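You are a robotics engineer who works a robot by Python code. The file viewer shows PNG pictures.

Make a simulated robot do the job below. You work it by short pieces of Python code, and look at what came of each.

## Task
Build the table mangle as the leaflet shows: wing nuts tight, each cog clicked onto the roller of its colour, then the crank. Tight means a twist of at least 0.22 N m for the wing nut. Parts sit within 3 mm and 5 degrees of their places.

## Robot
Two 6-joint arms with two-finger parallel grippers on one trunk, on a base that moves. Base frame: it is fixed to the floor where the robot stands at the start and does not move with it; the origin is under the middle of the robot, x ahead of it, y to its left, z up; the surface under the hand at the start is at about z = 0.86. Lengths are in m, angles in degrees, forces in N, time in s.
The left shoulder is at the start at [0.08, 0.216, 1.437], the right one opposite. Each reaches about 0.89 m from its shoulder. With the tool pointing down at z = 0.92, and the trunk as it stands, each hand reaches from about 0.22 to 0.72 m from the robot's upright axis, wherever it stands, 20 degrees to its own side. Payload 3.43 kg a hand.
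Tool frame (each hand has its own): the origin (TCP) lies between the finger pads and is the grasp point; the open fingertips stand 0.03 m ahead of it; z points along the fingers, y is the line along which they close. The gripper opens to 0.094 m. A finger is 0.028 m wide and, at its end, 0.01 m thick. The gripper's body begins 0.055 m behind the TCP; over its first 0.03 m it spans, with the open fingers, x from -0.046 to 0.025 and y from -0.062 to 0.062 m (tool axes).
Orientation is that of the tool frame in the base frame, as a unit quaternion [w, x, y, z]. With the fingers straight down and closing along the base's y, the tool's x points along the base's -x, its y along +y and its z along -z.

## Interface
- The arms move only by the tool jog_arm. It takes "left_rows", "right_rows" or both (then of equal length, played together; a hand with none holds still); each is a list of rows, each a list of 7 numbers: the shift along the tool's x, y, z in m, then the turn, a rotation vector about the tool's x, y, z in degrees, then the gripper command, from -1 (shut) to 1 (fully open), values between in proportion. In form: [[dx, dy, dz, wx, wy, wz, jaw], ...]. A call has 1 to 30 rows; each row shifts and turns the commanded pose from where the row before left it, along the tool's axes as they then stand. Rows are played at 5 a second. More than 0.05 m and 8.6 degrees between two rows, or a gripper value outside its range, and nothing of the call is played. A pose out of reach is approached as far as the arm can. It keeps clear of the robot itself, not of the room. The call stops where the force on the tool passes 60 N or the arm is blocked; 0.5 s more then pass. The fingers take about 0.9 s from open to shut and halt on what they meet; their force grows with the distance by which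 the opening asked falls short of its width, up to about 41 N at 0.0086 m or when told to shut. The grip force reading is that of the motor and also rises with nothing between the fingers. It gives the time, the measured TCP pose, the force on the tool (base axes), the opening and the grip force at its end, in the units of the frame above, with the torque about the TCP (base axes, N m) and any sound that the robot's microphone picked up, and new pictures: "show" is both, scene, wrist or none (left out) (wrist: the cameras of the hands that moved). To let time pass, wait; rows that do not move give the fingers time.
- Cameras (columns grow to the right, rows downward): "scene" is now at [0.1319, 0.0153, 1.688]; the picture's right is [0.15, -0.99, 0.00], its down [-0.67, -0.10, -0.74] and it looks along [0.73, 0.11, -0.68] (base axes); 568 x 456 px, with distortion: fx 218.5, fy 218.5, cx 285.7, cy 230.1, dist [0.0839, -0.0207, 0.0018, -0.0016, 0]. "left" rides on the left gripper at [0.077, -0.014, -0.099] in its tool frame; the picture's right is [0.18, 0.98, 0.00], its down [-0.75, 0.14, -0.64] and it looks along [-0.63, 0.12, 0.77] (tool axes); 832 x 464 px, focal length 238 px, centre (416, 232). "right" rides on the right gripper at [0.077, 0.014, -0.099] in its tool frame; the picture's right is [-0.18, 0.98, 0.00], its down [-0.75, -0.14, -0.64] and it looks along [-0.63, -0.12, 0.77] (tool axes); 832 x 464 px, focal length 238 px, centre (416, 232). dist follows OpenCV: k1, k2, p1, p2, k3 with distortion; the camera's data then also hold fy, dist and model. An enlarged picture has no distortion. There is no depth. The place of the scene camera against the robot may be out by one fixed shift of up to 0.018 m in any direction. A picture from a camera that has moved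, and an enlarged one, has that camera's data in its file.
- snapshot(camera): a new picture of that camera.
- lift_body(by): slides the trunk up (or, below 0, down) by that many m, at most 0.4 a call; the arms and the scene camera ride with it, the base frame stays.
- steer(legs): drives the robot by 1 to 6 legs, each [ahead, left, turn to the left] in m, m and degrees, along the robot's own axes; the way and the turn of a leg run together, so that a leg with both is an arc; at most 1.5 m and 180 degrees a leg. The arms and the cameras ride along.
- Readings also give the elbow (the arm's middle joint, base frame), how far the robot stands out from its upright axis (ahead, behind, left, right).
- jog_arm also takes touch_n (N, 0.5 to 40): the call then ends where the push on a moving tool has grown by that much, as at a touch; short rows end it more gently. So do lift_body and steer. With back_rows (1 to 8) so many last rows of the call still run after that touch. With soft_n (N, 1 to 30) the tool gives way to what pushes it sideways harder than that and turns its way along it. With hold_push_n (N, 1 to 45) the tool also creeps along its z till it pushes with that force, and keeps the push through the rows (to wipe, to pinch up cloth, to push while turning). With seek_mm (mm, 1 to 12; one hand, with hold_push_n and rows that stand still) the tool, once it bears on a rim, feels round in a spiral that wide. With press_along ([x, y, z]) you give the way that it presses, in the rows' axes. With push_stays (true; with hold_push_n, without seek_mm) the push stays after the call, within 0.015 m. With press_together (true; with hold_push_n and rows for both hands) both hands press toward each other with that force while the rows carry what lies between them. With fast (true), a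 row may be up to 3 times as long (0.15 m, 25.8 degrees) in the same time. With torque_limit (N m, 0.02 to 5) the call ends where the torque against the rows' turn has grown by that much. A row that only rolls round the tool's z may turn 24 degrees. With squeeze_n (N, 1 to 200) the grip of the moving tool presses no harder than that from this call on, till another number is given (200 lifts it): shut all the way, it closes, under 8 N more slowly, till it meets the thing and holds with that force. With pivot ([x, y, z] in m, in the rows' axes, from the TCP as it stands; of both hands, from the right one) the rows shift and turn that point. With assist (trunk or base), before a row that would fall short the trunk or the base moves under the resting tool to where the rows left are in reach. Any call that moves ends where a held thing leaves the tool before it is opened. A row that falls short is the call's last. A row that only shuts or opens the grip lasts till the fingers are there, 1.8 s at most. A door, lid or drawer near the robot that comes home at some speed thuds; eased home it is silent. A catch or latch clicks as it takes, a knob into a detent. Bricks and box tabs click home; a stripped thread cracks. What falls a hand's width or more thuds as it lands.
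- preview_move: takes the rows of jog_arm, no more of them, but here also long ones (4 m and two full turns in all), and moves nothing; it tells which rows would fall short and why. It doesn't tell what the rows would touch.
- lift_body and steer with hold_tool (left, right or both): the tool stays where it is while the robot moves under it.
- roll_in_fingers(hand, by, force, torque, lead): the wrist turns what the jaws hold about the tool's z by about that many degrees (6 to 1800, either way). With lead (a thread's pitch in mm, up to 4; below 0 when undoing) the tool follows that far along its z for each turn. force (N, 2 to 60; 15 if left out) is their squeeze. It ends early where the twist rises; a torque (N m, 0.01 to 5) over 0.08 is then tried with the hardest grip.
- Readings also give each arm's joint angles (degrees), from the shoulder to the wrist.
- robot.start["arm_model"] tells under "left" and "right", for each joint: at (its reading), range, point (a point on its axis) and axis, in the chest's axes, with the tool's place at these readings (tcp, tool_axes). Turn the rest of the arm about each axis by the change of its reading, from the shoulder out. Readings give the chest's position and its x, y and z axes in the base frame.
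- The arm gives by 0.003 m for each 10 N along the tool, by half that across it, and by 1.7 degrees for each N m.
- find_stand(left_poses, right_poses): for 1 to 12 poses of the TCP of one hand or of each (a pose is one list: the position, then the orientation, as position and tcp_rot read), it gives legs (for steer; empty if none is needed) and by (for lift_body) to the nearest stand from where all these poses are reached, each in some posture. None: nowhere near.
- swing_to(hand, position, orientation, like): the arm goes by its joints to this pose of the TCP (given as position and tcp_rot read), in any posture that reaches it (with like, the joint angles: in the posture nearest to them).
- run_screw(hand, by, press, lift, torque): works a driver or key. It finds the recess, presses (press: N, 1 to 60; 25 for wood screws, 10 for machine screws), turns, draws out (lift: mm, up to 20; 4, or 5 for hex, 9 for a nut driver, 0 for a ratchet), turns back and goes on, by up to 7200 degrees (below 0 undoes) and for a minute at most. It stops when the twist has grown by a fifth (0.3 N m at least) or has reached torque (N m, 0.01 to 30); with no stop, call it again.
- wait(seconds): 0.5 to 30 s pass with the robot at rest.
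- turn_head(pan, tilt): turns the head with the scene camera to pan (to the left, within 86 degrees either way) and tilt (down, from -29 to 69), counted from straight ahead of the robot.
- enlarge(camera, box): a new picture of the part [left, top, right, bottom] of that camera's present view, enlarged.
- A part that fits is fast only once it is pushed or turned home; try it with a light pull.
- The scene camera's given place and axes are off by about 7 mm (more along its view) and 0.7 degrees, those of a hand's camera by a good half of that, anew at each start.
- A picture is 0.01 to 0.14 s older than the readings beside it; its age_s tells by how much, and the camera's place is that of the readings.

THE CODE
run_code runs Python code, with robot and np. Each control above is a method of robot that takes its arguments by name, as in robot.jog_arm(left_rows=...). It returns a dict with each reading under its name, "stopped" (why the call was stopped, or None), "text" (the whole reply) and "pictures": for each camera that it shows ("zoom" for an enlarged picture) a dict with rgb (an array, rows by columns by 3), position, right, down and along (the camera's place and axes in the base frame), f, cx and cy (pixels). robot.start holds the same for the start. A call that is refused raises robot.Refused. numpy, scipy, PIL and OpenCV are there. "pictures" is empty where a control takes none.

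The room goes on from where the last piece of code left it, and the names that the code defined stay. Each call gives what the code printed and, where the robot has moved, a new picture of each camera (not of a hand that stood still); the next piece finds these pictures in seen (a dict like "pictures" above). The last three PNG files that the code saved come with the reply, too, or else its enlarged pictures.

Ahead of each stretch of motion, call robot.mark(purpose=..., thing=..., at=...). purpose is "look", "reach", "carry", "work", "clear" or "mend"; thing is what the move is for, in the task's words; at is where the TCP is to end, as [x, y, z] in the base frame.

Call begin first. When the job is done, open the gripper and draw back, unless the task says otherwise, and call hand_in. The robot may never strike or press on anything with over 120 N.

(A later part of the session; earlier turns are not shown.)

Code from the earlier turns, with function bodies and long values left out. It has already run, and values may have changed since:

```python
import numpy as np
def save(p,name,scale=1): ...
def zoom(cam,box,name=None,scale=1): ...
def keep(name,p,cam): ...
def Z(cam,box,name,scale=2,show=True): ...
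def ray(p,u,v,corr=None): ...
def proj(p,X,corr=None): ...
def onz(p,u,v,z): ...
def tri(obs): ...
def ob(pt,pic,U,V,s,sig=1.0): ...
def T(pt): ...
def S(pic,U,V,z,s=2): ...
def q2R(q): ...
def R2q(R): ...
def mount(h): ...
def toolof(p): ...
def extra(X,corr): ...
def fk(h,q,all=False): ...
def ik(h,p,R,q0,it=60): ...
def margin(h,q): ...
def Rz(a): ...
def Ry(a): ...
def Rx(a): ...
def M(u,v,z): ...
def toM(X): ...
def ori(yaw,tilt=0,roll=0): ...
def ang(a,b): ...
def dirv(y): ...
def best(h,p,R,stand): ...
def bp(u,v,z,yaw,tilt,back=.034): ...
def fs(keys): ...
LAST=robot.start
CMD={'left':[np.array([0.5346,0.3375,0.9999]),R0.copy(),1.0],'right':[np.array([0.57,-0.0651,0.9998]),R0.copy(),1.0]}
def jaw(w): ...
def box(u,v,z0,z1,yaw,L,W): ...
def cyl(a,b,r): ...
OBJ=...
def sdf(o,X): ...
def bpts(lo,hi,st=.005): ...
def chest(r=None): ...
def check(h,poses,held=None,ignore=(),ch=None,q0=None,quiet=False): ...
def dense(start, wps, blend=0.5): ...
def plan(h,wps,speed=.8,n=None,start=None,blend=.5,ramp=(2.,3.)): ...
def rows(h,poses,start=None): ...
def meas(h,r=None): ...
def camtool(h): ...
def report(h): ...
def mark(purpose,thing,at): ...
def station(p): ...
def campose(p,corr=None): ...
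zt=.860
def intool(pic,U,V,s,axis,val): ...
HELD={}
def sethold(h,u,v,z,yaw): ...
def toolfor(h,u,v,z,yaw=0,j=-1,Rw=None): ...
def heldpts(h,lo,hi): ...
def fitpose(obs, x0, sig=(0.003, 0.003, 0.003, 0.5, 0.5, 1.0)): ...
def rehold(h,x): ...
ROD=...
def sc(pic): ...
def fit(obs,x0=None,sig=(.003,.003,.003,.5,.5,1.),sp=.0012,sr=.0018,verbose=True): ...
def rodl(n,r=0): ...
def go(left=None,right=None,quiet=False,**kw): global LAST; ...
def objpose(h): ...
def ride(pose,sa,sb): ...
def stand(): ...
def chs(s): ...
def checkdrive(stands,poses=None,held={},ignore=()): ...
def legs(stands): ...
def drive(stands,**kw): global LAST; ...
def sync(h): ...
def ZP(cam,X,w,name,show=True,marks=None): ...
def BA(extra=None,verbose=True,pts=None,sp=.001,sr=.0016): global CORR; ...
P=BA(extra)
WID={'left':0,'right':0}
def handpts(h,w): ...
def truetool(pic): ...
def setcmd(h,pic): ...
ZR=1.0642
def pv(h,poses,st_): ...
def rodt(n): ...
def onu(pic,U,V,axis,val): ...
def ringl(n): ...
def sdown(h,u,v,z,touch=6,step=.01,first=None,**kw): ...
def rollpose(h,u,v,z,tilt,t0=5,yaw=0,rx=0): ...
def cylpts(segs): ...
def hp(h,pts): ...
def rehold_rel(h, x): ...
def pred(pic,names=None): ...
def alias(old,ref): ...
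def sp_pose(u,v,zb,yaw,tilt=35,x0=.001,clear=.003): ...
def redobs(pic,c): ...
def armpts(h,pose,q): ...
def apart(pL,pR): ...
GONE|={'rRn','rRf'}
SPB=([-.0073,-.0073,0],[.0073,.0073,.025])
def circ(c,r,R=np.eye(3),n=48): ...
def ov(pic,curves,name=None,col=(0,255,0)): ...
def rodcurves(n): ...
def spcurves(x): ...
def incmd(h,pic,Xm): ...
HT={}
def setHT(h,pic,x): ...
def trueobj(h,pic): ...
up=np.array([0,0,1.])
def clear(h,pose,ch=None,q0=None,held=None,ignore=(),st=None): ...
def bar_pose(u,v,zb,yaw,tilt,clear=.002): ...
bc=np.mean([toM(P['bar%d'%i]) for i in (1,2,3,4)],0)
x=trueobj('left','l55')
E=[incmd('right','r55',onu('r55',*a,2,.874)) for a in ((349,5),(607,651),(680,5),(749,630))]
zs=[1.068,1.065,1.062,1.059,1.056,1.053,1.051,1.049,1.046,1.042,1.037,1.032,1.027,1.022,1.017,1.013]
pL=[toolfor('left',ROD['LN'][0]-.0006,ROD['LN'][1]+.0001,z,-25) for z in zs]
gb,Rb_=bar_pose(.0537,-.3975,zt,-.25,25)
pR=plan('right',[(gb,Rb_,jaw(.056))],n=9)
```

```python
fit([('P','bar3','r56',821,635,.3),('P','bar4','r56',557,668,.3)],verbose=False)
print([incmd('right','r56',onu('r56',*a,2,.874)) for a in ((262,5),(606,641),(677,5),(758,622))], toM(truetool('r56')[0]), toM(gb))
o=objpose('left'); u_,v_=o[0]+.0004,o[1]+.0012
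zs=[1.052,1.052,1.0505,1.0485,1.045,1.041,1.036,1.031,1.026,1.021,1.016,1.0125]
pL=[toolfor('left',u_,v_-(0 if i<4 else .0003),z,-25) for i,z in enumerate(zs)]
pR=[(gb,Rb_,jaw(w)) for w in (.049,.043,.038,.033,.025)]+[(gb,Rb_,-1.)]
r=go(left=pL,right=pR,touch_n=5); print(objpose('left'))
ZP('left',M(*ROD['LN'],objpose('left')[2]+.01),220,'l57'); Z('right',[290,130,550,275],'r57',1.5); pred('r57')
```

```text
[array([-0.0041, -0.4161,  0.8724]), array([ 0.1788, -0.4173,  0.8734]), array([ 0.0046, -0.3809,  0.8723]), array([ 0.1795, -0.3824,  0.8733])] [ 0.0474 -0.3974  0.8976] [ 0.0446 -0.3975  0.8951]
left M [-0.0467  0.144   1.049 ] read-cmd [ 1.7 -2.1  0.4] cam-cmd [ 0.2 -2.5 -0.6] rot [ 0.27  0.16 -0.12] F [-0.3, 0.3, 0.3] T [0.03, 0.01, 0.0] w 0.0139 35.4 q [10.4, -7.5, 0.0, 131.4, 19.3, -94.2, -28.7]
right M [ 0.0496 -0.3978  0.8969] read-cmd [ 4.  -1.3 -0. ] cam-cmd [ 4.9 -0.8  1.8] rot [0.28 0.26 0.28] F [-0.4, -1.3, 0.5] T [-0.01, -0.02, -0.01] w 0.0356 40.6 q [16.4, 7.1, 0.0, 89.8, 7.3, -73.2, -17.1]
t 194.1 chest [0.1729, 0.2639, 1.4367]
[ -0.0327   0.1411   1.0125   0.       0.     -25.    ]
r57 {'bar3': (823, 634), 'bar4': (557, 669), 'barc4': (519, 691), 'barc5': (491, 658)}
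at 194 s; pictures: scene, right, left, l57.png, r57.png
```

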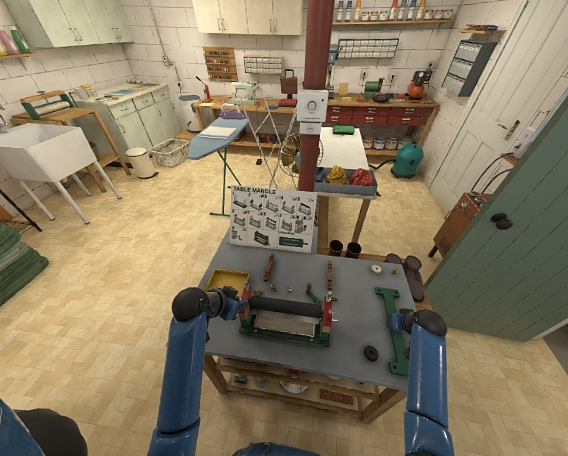

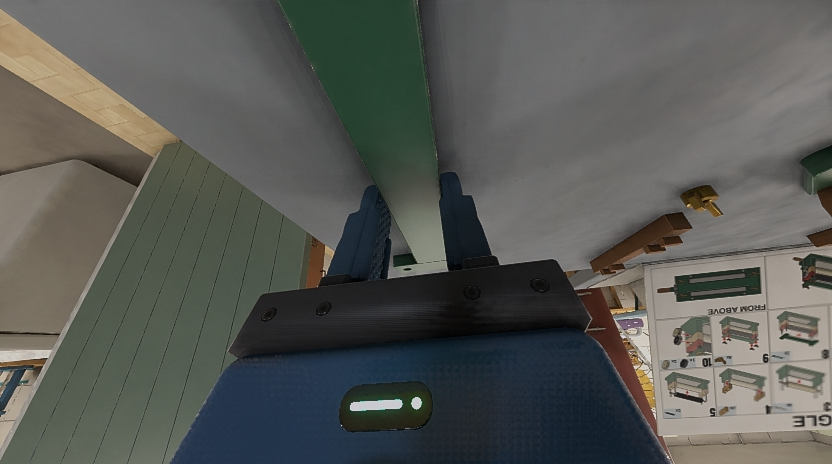

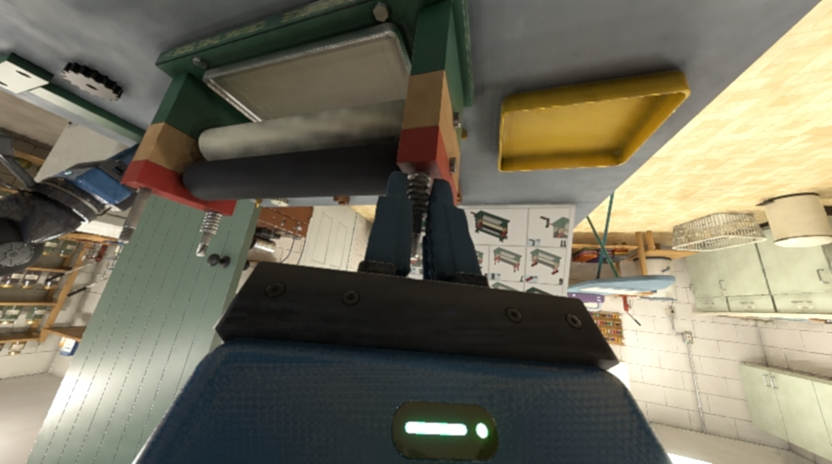

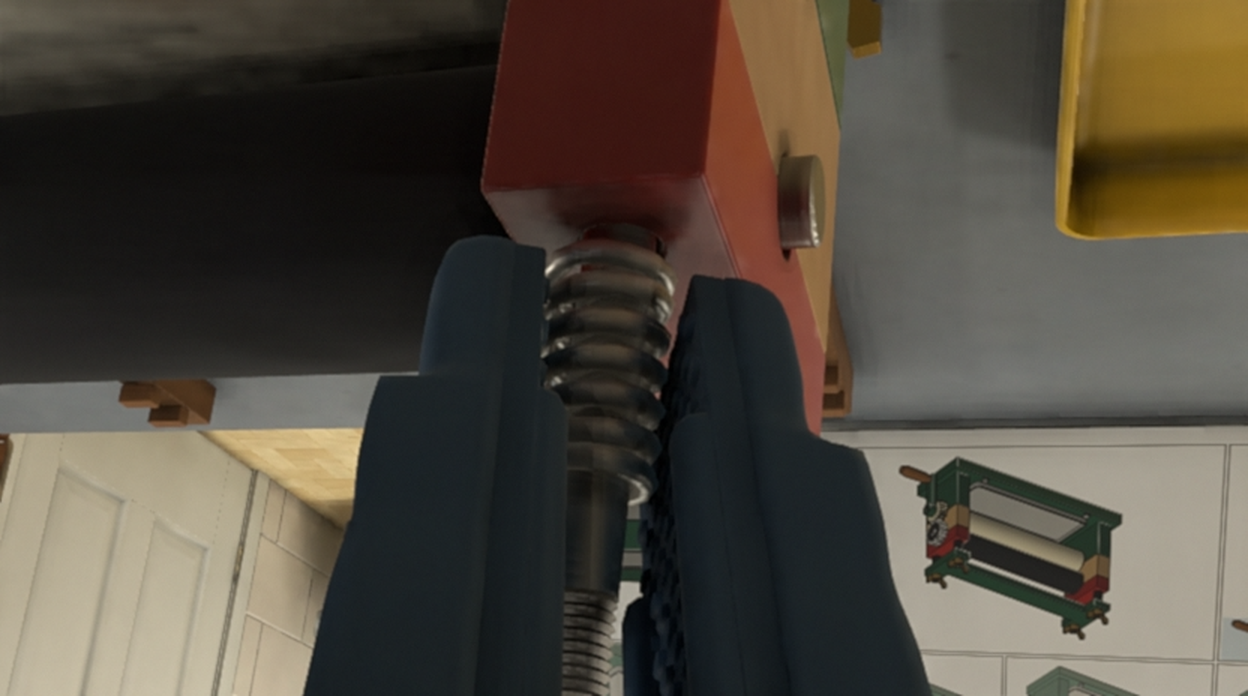

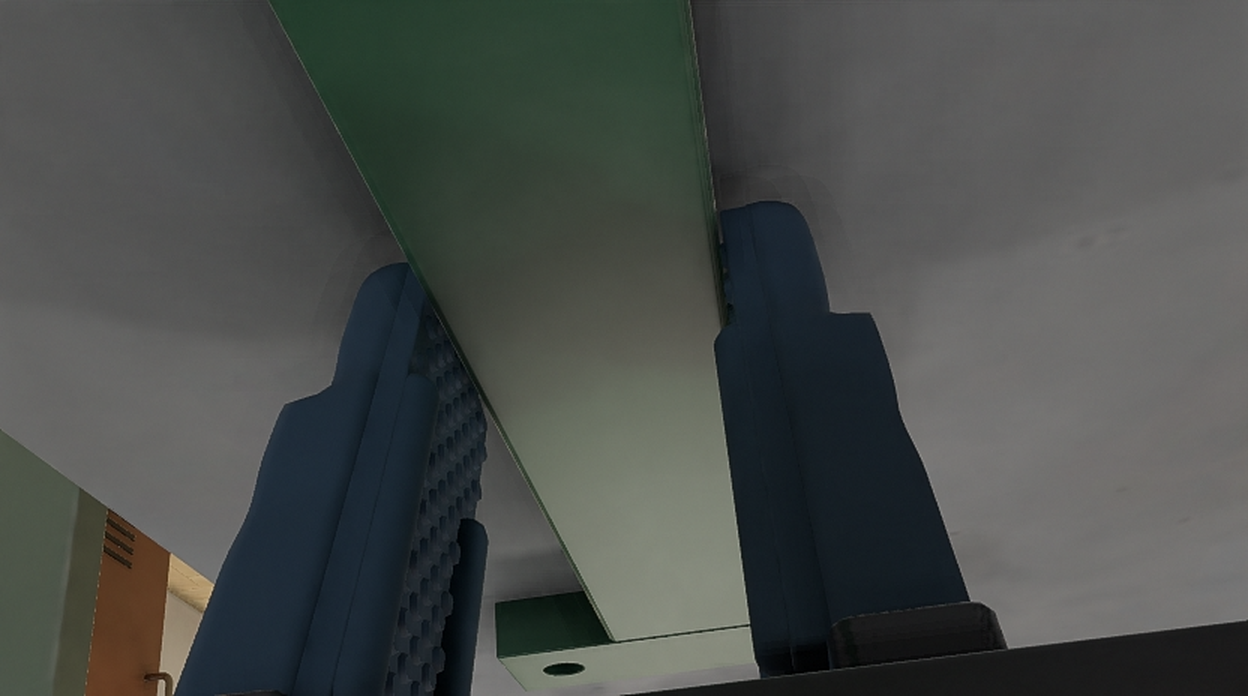

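```python
OBJ['sp1']=('cyl',np.array([*ROD['LN'],1.01]),np.array([*ROD['LN'],1.035]),.0073); WID['left']=0; WID['right']=.035
p,R,_=CMD['left']
g3,R3=sp_pose(.1389,.0021,zt,-80,17,x0=.002); pre3=g3-R3[:,2]*.012+up*.022
rel=[(p,R,jaw(.022)),(p,R,jaw(.032)),(p,R,jaw(.032))]
pL=rel+plan('left',[(p+up*.06,R,jaw(.032),.3),(M(.06,.07,1.115),ori(-50,28),jaw(.032)),(pre3+up*.12,R3,jaw(.032)),(pre3,R3,jaw(.032))],start=rel[-1],speed=.7)
q=check('left',pL); check('left',[(g3,R3,jaw(.032))],q0=q); apart(pL,[tuple(CMD['right'])])
print(robot.preview_move(left_rows=rows('left',pL))['text'][:400])
```

```text
left rows 20 min margin (4, 9, [0.0, 18.0, 0.0, 113.0, 22.0, -111.0, -38.0]) end q [-8.0, 34.0, 0.0, 56.0, 16.0, -86.0, -73.0] | near: {'fing-sp1': (3, 0), 'fing-rL': (5, 0), 'fing-rodLN': (6, 0), 'fing-sp3': (16, 19)}
left rows 1 min margin (37, 0, [-8.0, 36.0, 0.0, 47.0, 16.0, -78.0, -75.0]) end q [-8.0, 36.0, 0.0, 47.0, 16.0, -78.0, -75.0] | near: {'fing-table': (3, 0), 'fing-sp3': (7, 0), 'fore-rodLF': (20, 0)}
apart mm [348, 348, 348, 348, 349, 350, 351, 351, 351, 350, 350, 349, 349, 346, 337, 327, 319, 315, 314, 314]
every row is in reach
at 194 s; pictures: scene
```

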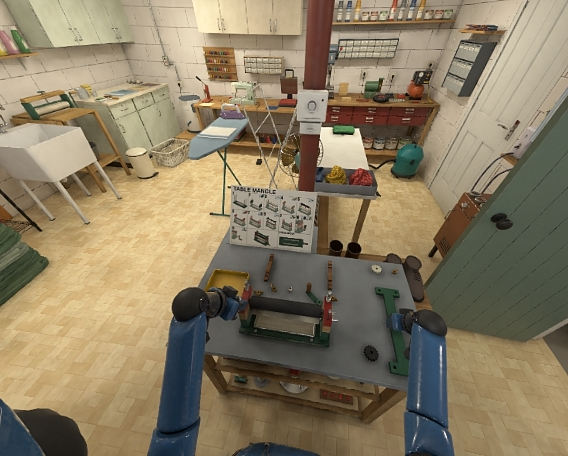

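```python
pL=rel+plan('left',[(p+up*.06,R,jaw(.032),.3),(M(.06,.07,1.112),ori(-45,35),jaw(.032)),(pre3+up*.12,ori(-76,19),jaw(.032)),(pre3,R3,jaw(.032))],start=rel[-1],speed=.7)
q=check('left',pL)
mark('reach','spring',g3)
r=go(left=pL)
ZP('left',M(.1389,.0021,.875),260,'l58'); pred('l58'); Z('left',[200,0,620,234],'l58b',1.5); pred('l58b')
```

```text
left rows 19 min margin (9, 6, [6.0, 5.0, 0.0, 130.0, 22.0, -106.0, -28.0]) end q [-8.0, 34.0, 0.0, 56.0, 16.0, -86.0, -73.0] | near: {'fing-sp1': (3, 0), 'fing-rL': (5, 0), 'fing-rodLN': (6, 0), 'fing-sp3': (16, 18), 'fing-rodLF': (19, 6)}
left M [0.1365 0.015  0.9276] read-cmd [ 1.3  1.6 -2. ] cam-cmd [-0.3  2.7 -1.7] rot [0.1  0.07 0.2 ] F [-0.4, 0.5, 0.1] T [0.01, 0.01, 0.0] w 0.0317 0.0 q [-7.6, 34.4, 0.0, 56.2, 16.1, -85.5, -72.7]
t 199.0 chest [0.173, 0.2638, 1.4367]
l58 {'crH': (262, 682), 'spM': (620, 399)}
l58b {'spM': (645, 544), 'wn2': (782, 171)}
at 199 s; pictures: scene, left, l58.png, l58b.png
```

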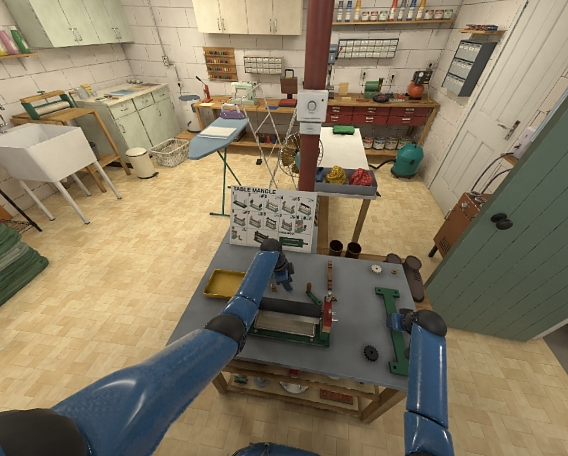

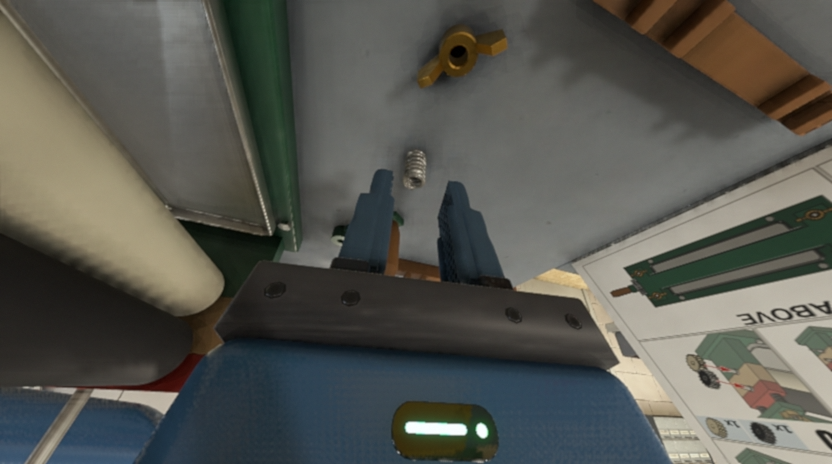

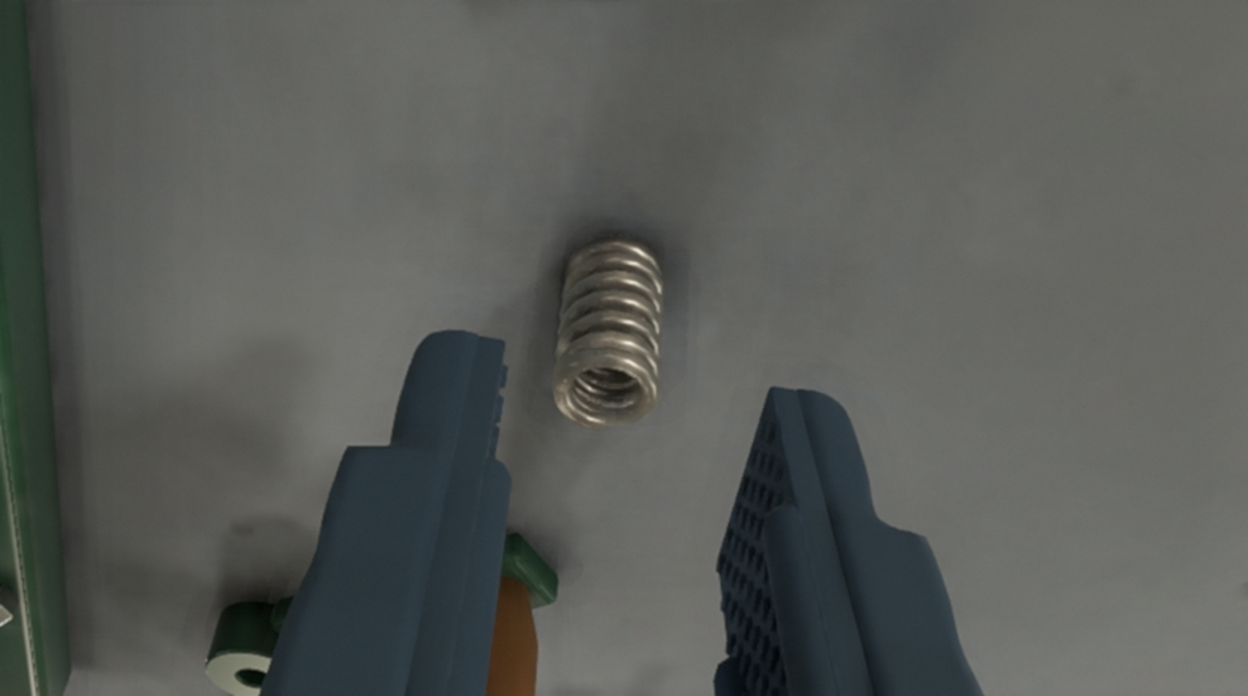

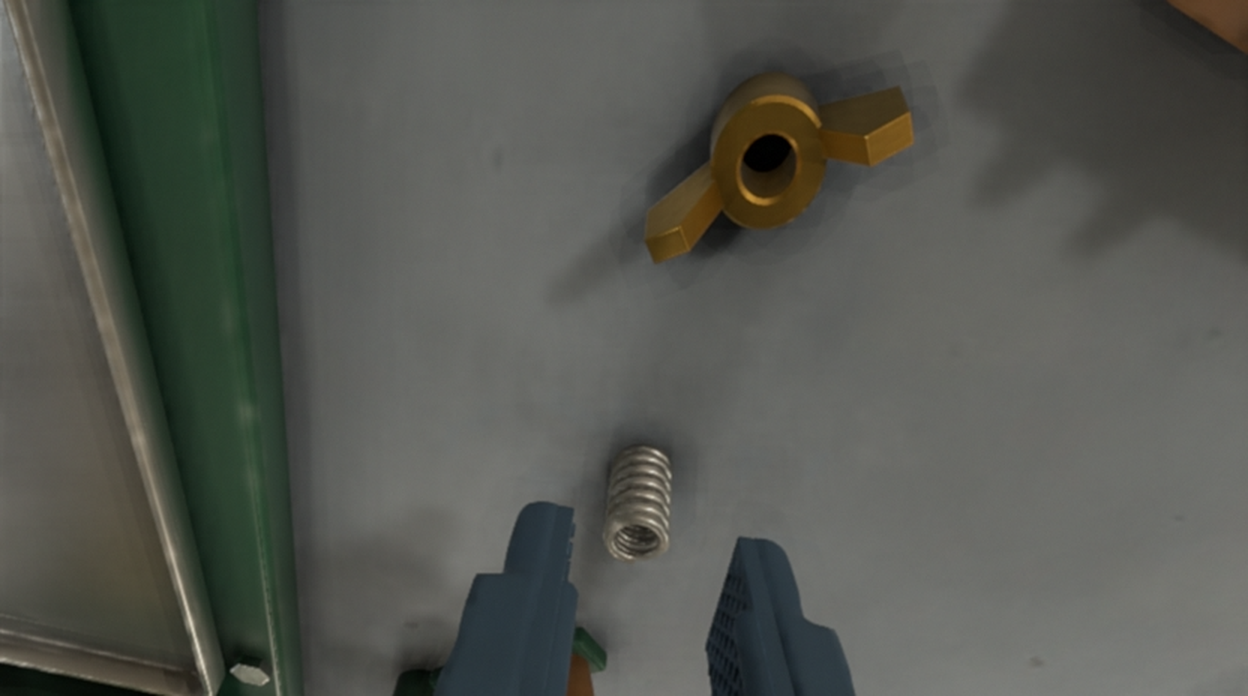

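```python
fit([('P','wn2','l58b',768,162,.3),('P','spM','l58',605,393,.3),('P','crH','l58',252,679,.5)])
hub=onu('l58b',768,162,2,.8707); print('hub',hub,[np.round(np.linalg.norm(onu('l58b',*a,2,.8707)-hub)*1e3,1) for a in ((711,165),(826,160),(765,228),(768,96),(741,170),(796,162))])
for z in (.878,.880,.882,.884):
    A_=np.array([onu('l58b',*a,2,z) for a in ((866,135),(909,111),(913,143),(871,166))]); B_=np.array([onu('l58b',*a,2,z) for a in ((645,238),(682,226),(689,250),(657,263))])
    d=A_.mean(0)-B_.mean(0); e=d/np.linalg.norm(d); n=np.cross([0,0,1],e)
    print(z,'mid-hub',np.round(((A_.mean(0)+B_.mean(0))/2-hub)*1e3,1),'yaw',np.degrees(np.arctan2(d[1],d[0])).round(1),np.round((A_-hub)@e*1e3,1),np.round((A_-hub)@n*1e3,1),np.round((B_-hub)@e*1e3,1))
print([ (z,np.round((onu('l58b',900,87,2,z)-hub)@e*1e3,1),np.round((onu('l58b',900,87,2,z)-hub)@n*1e3,1)) for z in (.870,.873,.876)])
s3c=incmd('left','l58',(onu('l58',605,393,2,.8845)+onu('l58',614,275,2,.86))/2); print(s3c)
g3,R3=sp_pose(*s3c[:2],zt+(s3c[2]-.87225)*.7,-80,17,x0=.002)
pL=plan('left',[(g3,R3,jaw(.032))],n=6)
r=go(left=pL)
ZP('left',M(.1389,.0021,.875),260,'l59'); pred('l59')
```

```text
pose [0. 0. 0. 0. 0. 0.] sd [3. 3. 3.] [0.5 0.5 1. ]
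 res [-0.5 -0.5  0.1  0.1  0.2  0.1]
  left [ 2.2 -0.3  0.2] [ 0.   -0.04 -0.01]
hub [0.1342 0.072  0.8707] [np.float64(8.7), np.float64(8.8), np.float64(9.3), np.float64(8.2), np.float64(4.2), np.float64(4.3)]
0.878 mid-hub [ 1.  -1.3  7.3] yaw 45.7 [13.9 19.6 19.6 13.8] [ 0.2  0.6 -3.4 -3.8] [-20.1 -14.1 -14.4 -19.9]
0.88 mid-hub [ 0.5 -0.6  9.3] yaw 45.7 [13.8 19.5 19.4 13.7] [ 1.   1.4 -2.6 -3. ] [-19.6 -13.7 -14.  -19.4]
0.882 mid-hub [ 0.1  0.1 11.3] yaw 45.7 [13.7 19.3 19.3 13.6] [ 1.8  2.1 -1.7 -2.1] [-19.1 -13.3 -13.7 -19. ]
0.884 mid-hub [-0.4  0.7 13.3] yaw 45.7 [13.6 19.1 19.1 13.5] [ 2.6  2.9 -0.9 -1.3] [-18.7 -13.  -13.3 -18.5]
[(0.87, np.float64(19.6), np.float64(0.9)), (0.873, np.float64(19.4), np.float64(1.9)), (0.876, np.float64(19.1), np.float64(3.0))]
[ 0.1372 -0.0008  0.8737]
left M [0.1344 0.0055 0.8955] read-cmd [ 1.8  0.4 -1. ] cam-cmd [-1.7 -0.2 -1.4] rot [0.1  0.03 0.23] F [0.2, -0.4, -0.2] T [-0.02, -0.01, -0.02] w 0.0317 0.0 q [-8.4, 35.7, 0.0, 48.0, 16.3, -78.7, -73.8]
t 200.4 chest [0.1731, 0.2637, 1.4367]
l59 {'crH': (212, 661), 'spM': (622, 410)}
at 200 s; pictures: scene, left, l59.png
```

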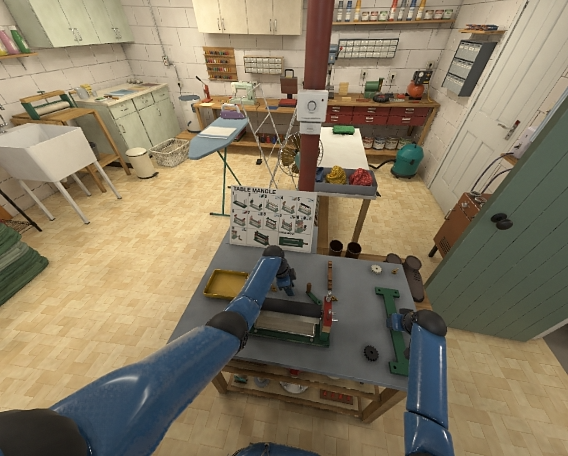

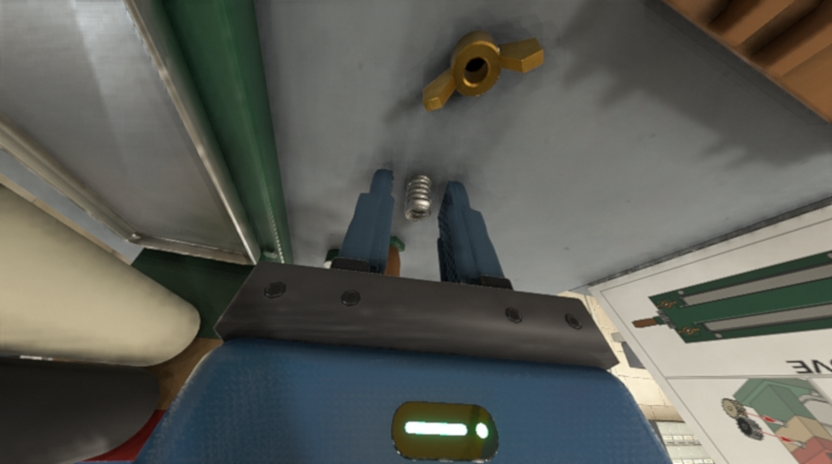

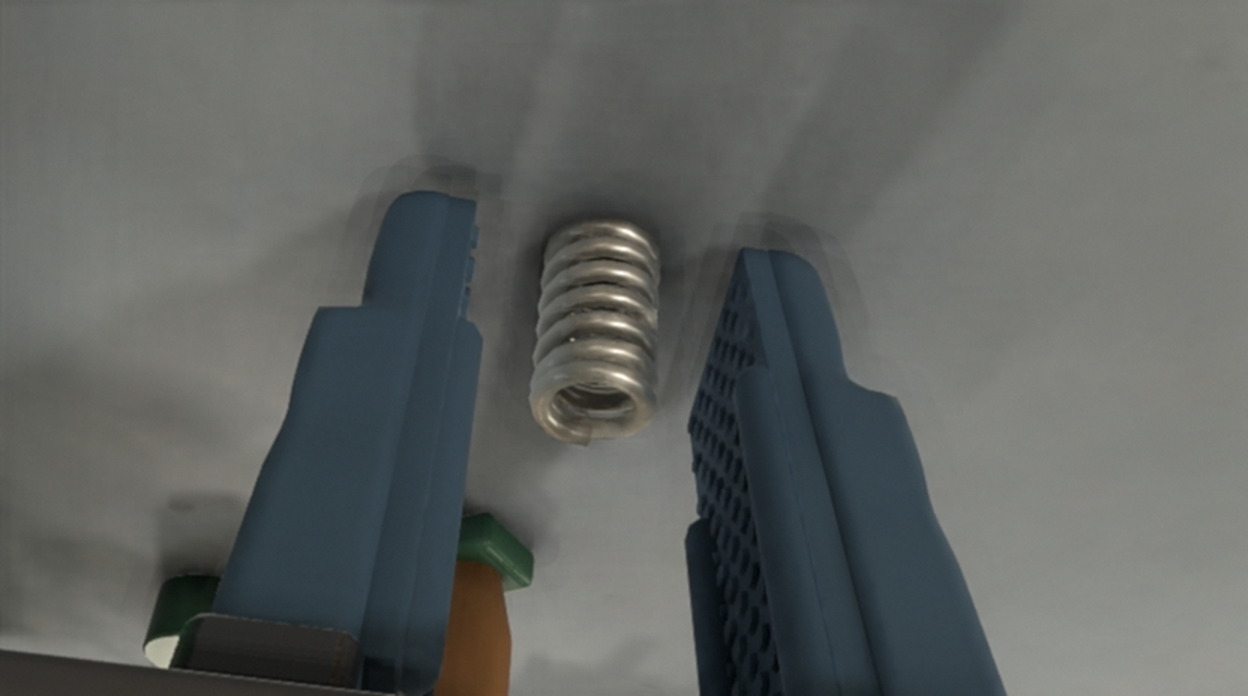

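```python
Z('left',[300,10,680,222],'l59b',1.5,False)
pL=[(g3,R3,jaw(w)) for w in (.026,.02,.015,.004)]+[(g3,R3,-1.)]
r=go(left=pL)
Z('left',[300,10,680,222],'l60b',1.5); pred('l60b'); ZP('left',M(.1389,.0021,.875),200,'l60'); pred('l60')
```

```text
left M [0.1356 0.0039 0.8959] read-cmd [-0.3 -1.  -1.3] cam-cmd [-0.6 -2.  -0.9] rot [0.13 0.04 0.23] F [-0.5, -0.4, 0.3] T [0.0, 0.04, 0.0] w 0.0143 40.0 q [-8.4, 35.6, 0.0, 48.3, 16.3, -78.9, -73.8]
t 202.2 chest [0.1729, 0.2637, 1.4367]
l60b {'spM': (403, 662), 'wn2': (612, 175)}
l60 {'spM': (622, 430)}
at 202 s; pictures: scene, left, l60b.png, l60.png
```

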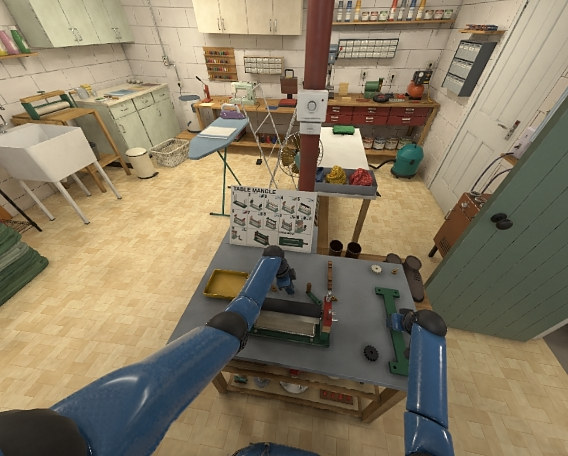

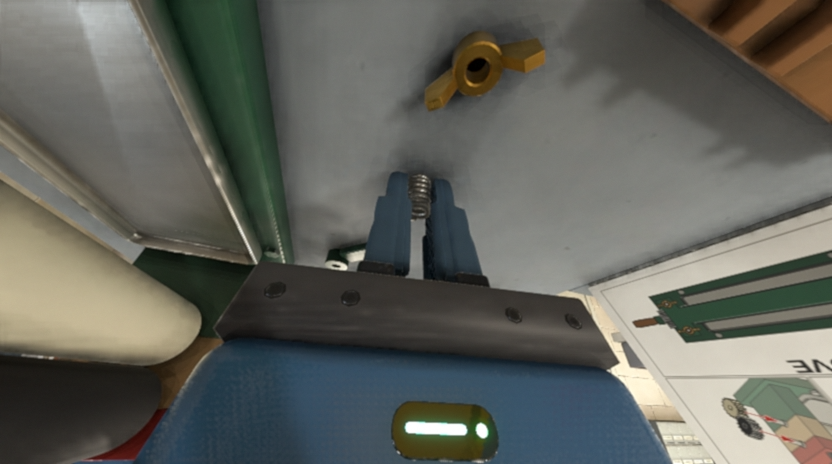

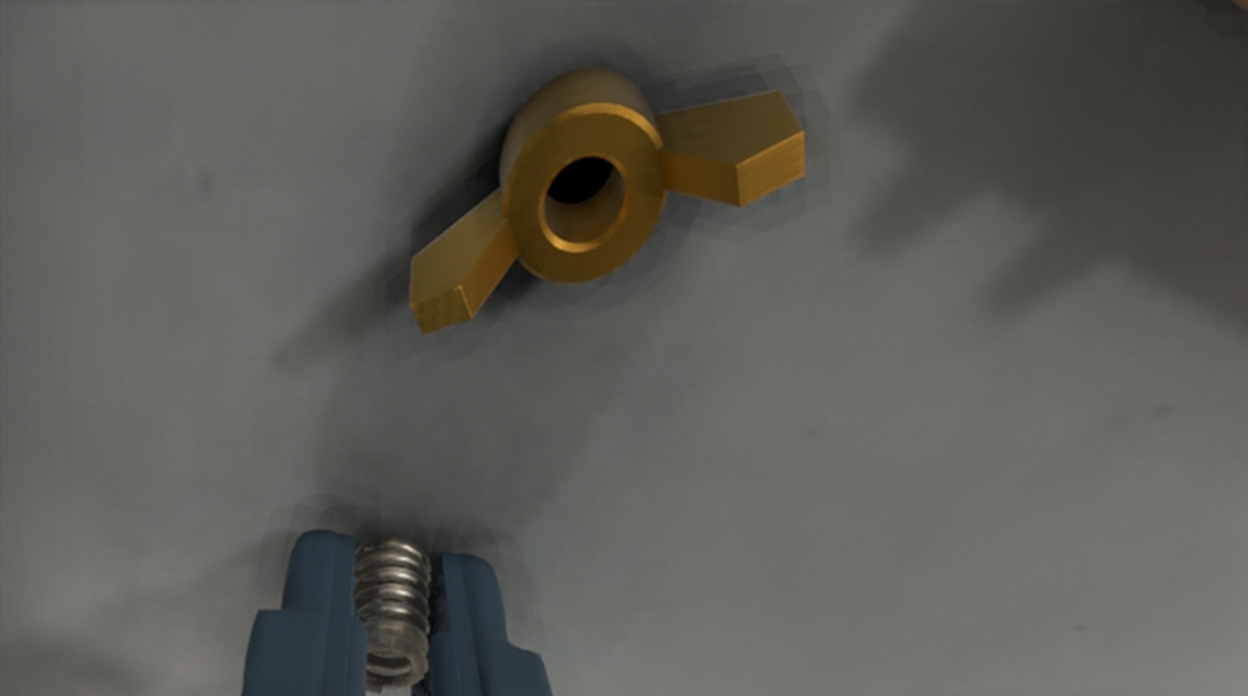

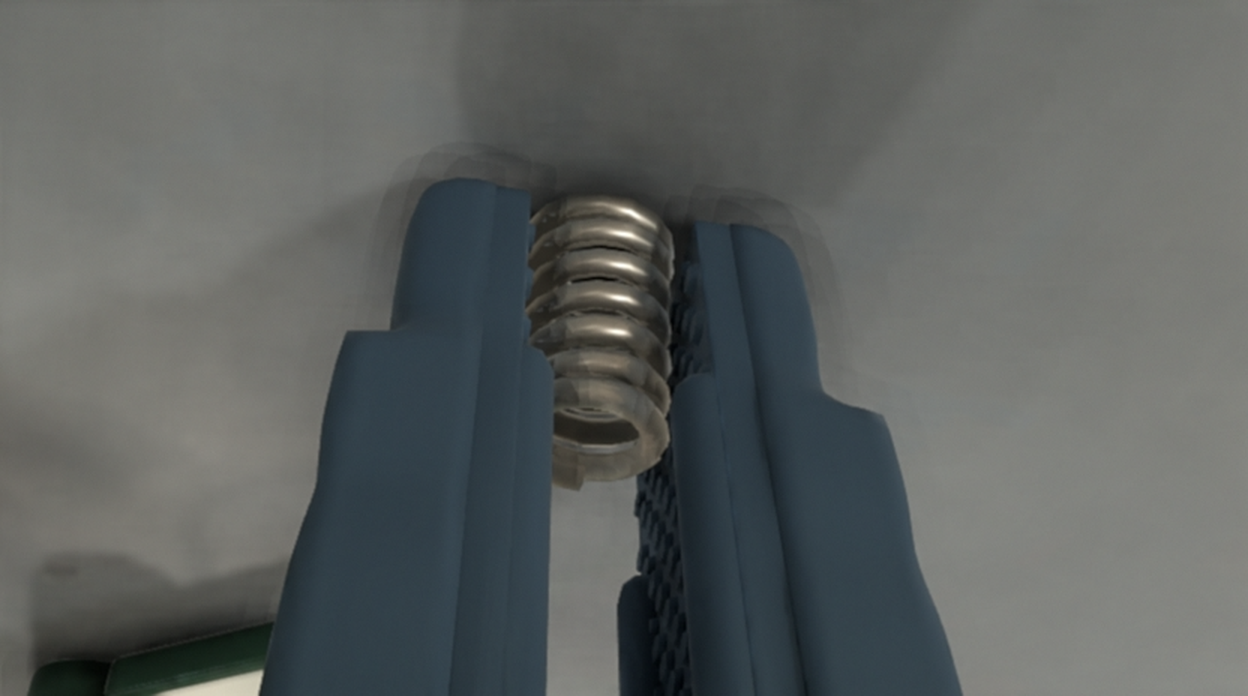

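```python
wq=[onu('l58b',*a,2,.8817) for a in ((866,135),(909,111),(871,166),(657,263),(689,250))]
fit([('P','wn2','l60b',584,195,.3)]+[('P',list(w_),'l60b',*a,.25) for w_,a in zip(wq,((737,166),(803,130),(740,206),(422,333),(471,317)))]+[('P','spM','l60',589,437,.7)])
s3=onu('l60',589,437,2,.8845); print(s3)
x=np.r_[(s3[:2]+toM(P['spM'])[:2])/2,zt,0,0,-80]; setHT('left','l60',x); print(HT['left'][0]); HT['left'][0][1]=.0002
x=trueobj('left','l60'); ov('l60',spcurves(x))
HELD['left']=(HT['left'][0].copy(),HT['left'][1].copy()); WID['left']=.014; del OBJ['sp3']; GONE.add('spM') if isinstance(GONE,set) else GONE.append('spM')
fit([('P','bar4','r57',564,669,.6)],verbose=False)
setHT('right','r57',np.r_[bc[0],bc[1]+.0008,zt,0,0,-.15]); print(HT['right'][0]); HT['right'][0][1]=0; HELD['right']=(HT['right'][0].copy(),HT['right'][1].copy()); del OBJ['bar']
def lift(by,**kw):
    global LAST
    z0=chest()[0][2]; r=robot.lift_body(by=by,**kw); LAST=r; dz=chest()[0][2]-z0
    for h in CMD:
        if kw.get('hold_tool') not in (h,'both'): CMD[h][0]=CMD[h][0]+up*dz
    print('lift',dz,r['stopped'],r['time']); [report(h) for h in CMD]; return r
mark('carry','spring',CMD['left'][0]+up*.07)
r=lift(.07)
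o=objpose('left'); print(o,objpose('right'))
pL=plan('left',[toolfor('left',o[0]-.005,o[1]-.005,1.03,-70),toolfor('left',.04,-.05,1.078,-45),toolfor('left',-.028,-.133,ZR+.017,-30),toolfor('left',*ROD['RN'],ZR+.007,-30)],speed=.7)
q=check('left',pL,heldpts('left',*SPB)); check('left',[toolfor('left',*ROD['RN'],z,-30) for z in np.linspace(1.07,1.015,7)],q0=q); apart(pL,[tuple(CMD['right'])])
print(robot.preview_move(left_rows=rows('left',pL))['text'][:400])
```

```text
pose [0. 0. 0. 0. 0. 0.] sd [3. 3. 3.] [0.5 0.5 1. ]
 res [ 0.3  0.1 -0.3  0.9 -0.4 -0.   0.1  0.  -1.1 -0.4  0.4 -0.2 -0.5 -0.6]
  left [ 2.   2.5 -0. ] [ 0.01 -0.01  0.05]
[0.1384 0.0024 0.8845]
[0.0061 0.0004 0.0356]
[0.0087 0.0008 0.0365]
lift 0.0686 None 203.6
left M [0.1348 0.004  0.9655] read-cmd [ 0.4 -0.4 -0.5] cam-cmd [-1.4 -1.8  0.1] rot [0.23 0.19 0.21] F [0.6, 0.0, -0.3] T [0.0, -0.01, -0.01] w 0.0143 39.9 q [-8.4, 35.6, 0.0, 48.4, 16.3, -78.9, -73.8]
right M [ 0.0506 -0.3993  0.965 ] read-cmd [ 5.6 -1.6  0.9] cam-cmd [ 5.8 -2.5  1.3] rot [0.3  0.41 0.29] F [-0.4, -0.4, -5.6] T [0.01, 0.05, 0.05] w 0.0356 40.9 q [16.4, 7.1, 0.0, 89.7, 7.3, -73.2, -17.0]
[  0.137    0.0014   0.9296   0.0201  -0.1475 -80.2747] [ 0.0522 -0.3975  0.927  -0.2396 -0.2961 -0.3953]
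left rows 13 min margin (8, 9, [-30.0, 16.0, 0.0, 108.0, 1.0, -107.0, -4.0]) end q [-37.0, 15.0, 0.0, 107.0, -2.0, -106.0, 7.0] | near: {'held-rodRN': (7, 12), 'fing-rodRN': (12, 12)}
left rows 7 min margin (10, 0, [-37.0, 15.0, 0.0, 107.0, -2.0, -105.0, 7.0]) end q [-37.0, 12.0, 0.0, 101.0, -2.0, -96.0, 7.0] | near: {'fing-rodRN': (3, 3), 'fing-rR': (6, 6)}
apart mm [305, 303, 300, 294, 285, 275, 258, 235, 206, 177, 152, 137, 134]
every row is in reach
at 204 s; pictures: scene, right, left, l60_ov.png
```

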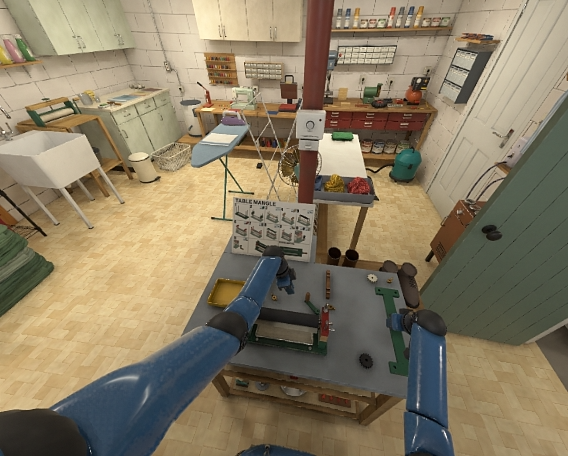

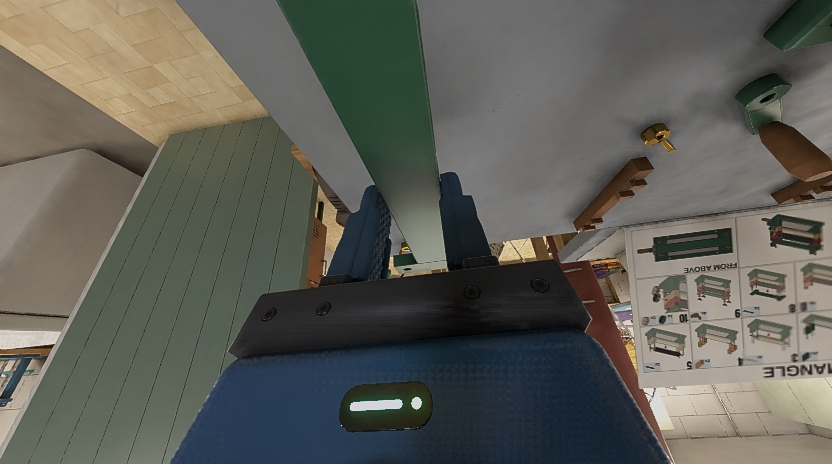

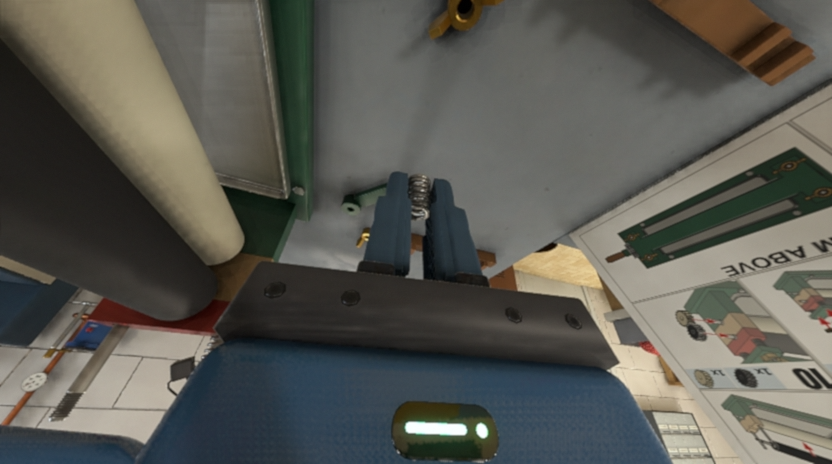

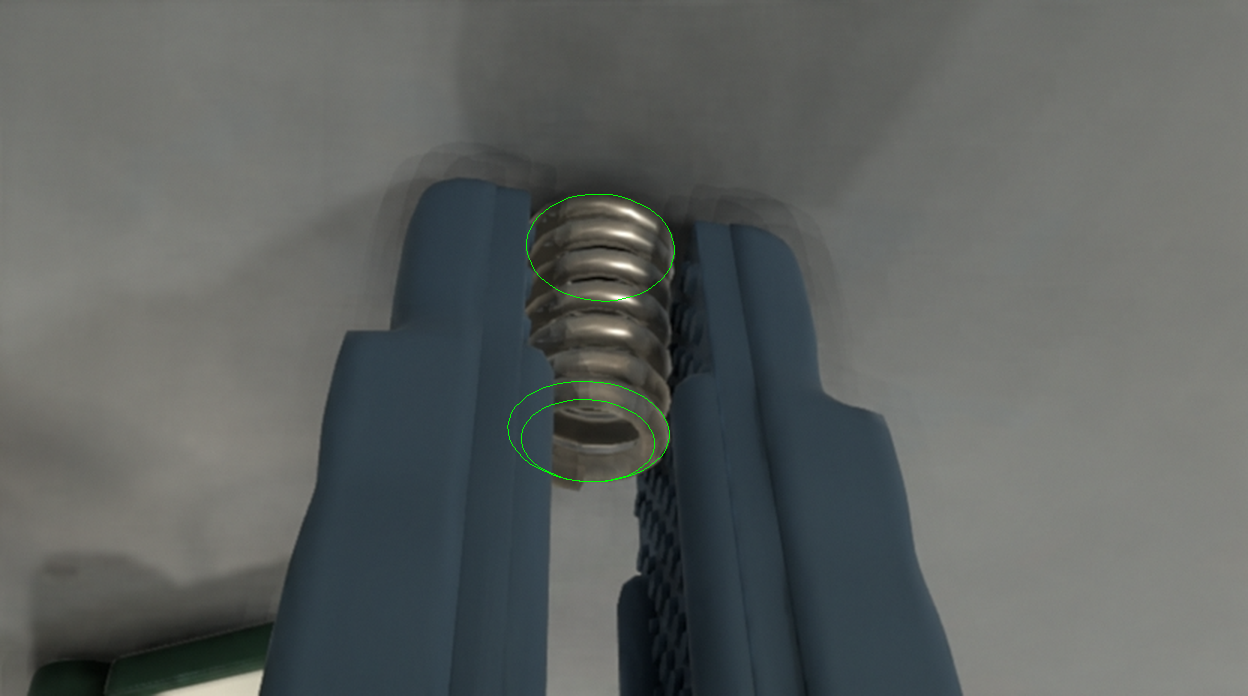

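```python
mark('carry','spring',pL[-1][0])
r=go(left=pL)
Z('left',[330,40,570,174],'l61b',1.5); ZP('left',M(*ROD['RN'],1.068),170,'l61'); ZP('scene',M(*ROD['RN'],1.05),70,'s61')
pred('l61b'); pred('l61'); pred('s61')
```

```text
left M [-0.0347 -0.1401  1.1074] read-cmd [ 2.  -1.4 -0.8] cam-cmd [ 1.4 -2.4  0.3] rot [ 0.26  0.06 -0.03] F [0.2, -0.4, 0.0] T [-0.01, 0.03, -0.02] w 0.0143 39.4 q [-37.3, 15.4, 0.0, 106.6, -2.3, -105.5, 6.6]
t 206.6 chest [0.1744, 0.2643, 1.5054]
l61b {'crH': (711, 542), 'wn3': (552, 658), 'rodRNt': (478, 681)}
l61 {'crH': (952, 123), 'crT': (1247, 409), 'wn3': (727, 287), 'bar3': (148, 621), 'rodRNt': (623, 319), 'rRc': (735, 471), 'rRc2': (903, 435)}
s61 {'boltNR': (295, 850), 'crH': (418, 270), 'rodRFt': (579, 135), 'wn3': (632, 201), 'rodRNt': (576, 431), 'rRc': (602, 219), 'rRc2': (495, 205)}
at 207 s; pictures: scene, left, l61b.png, l61.png, s61.png
```

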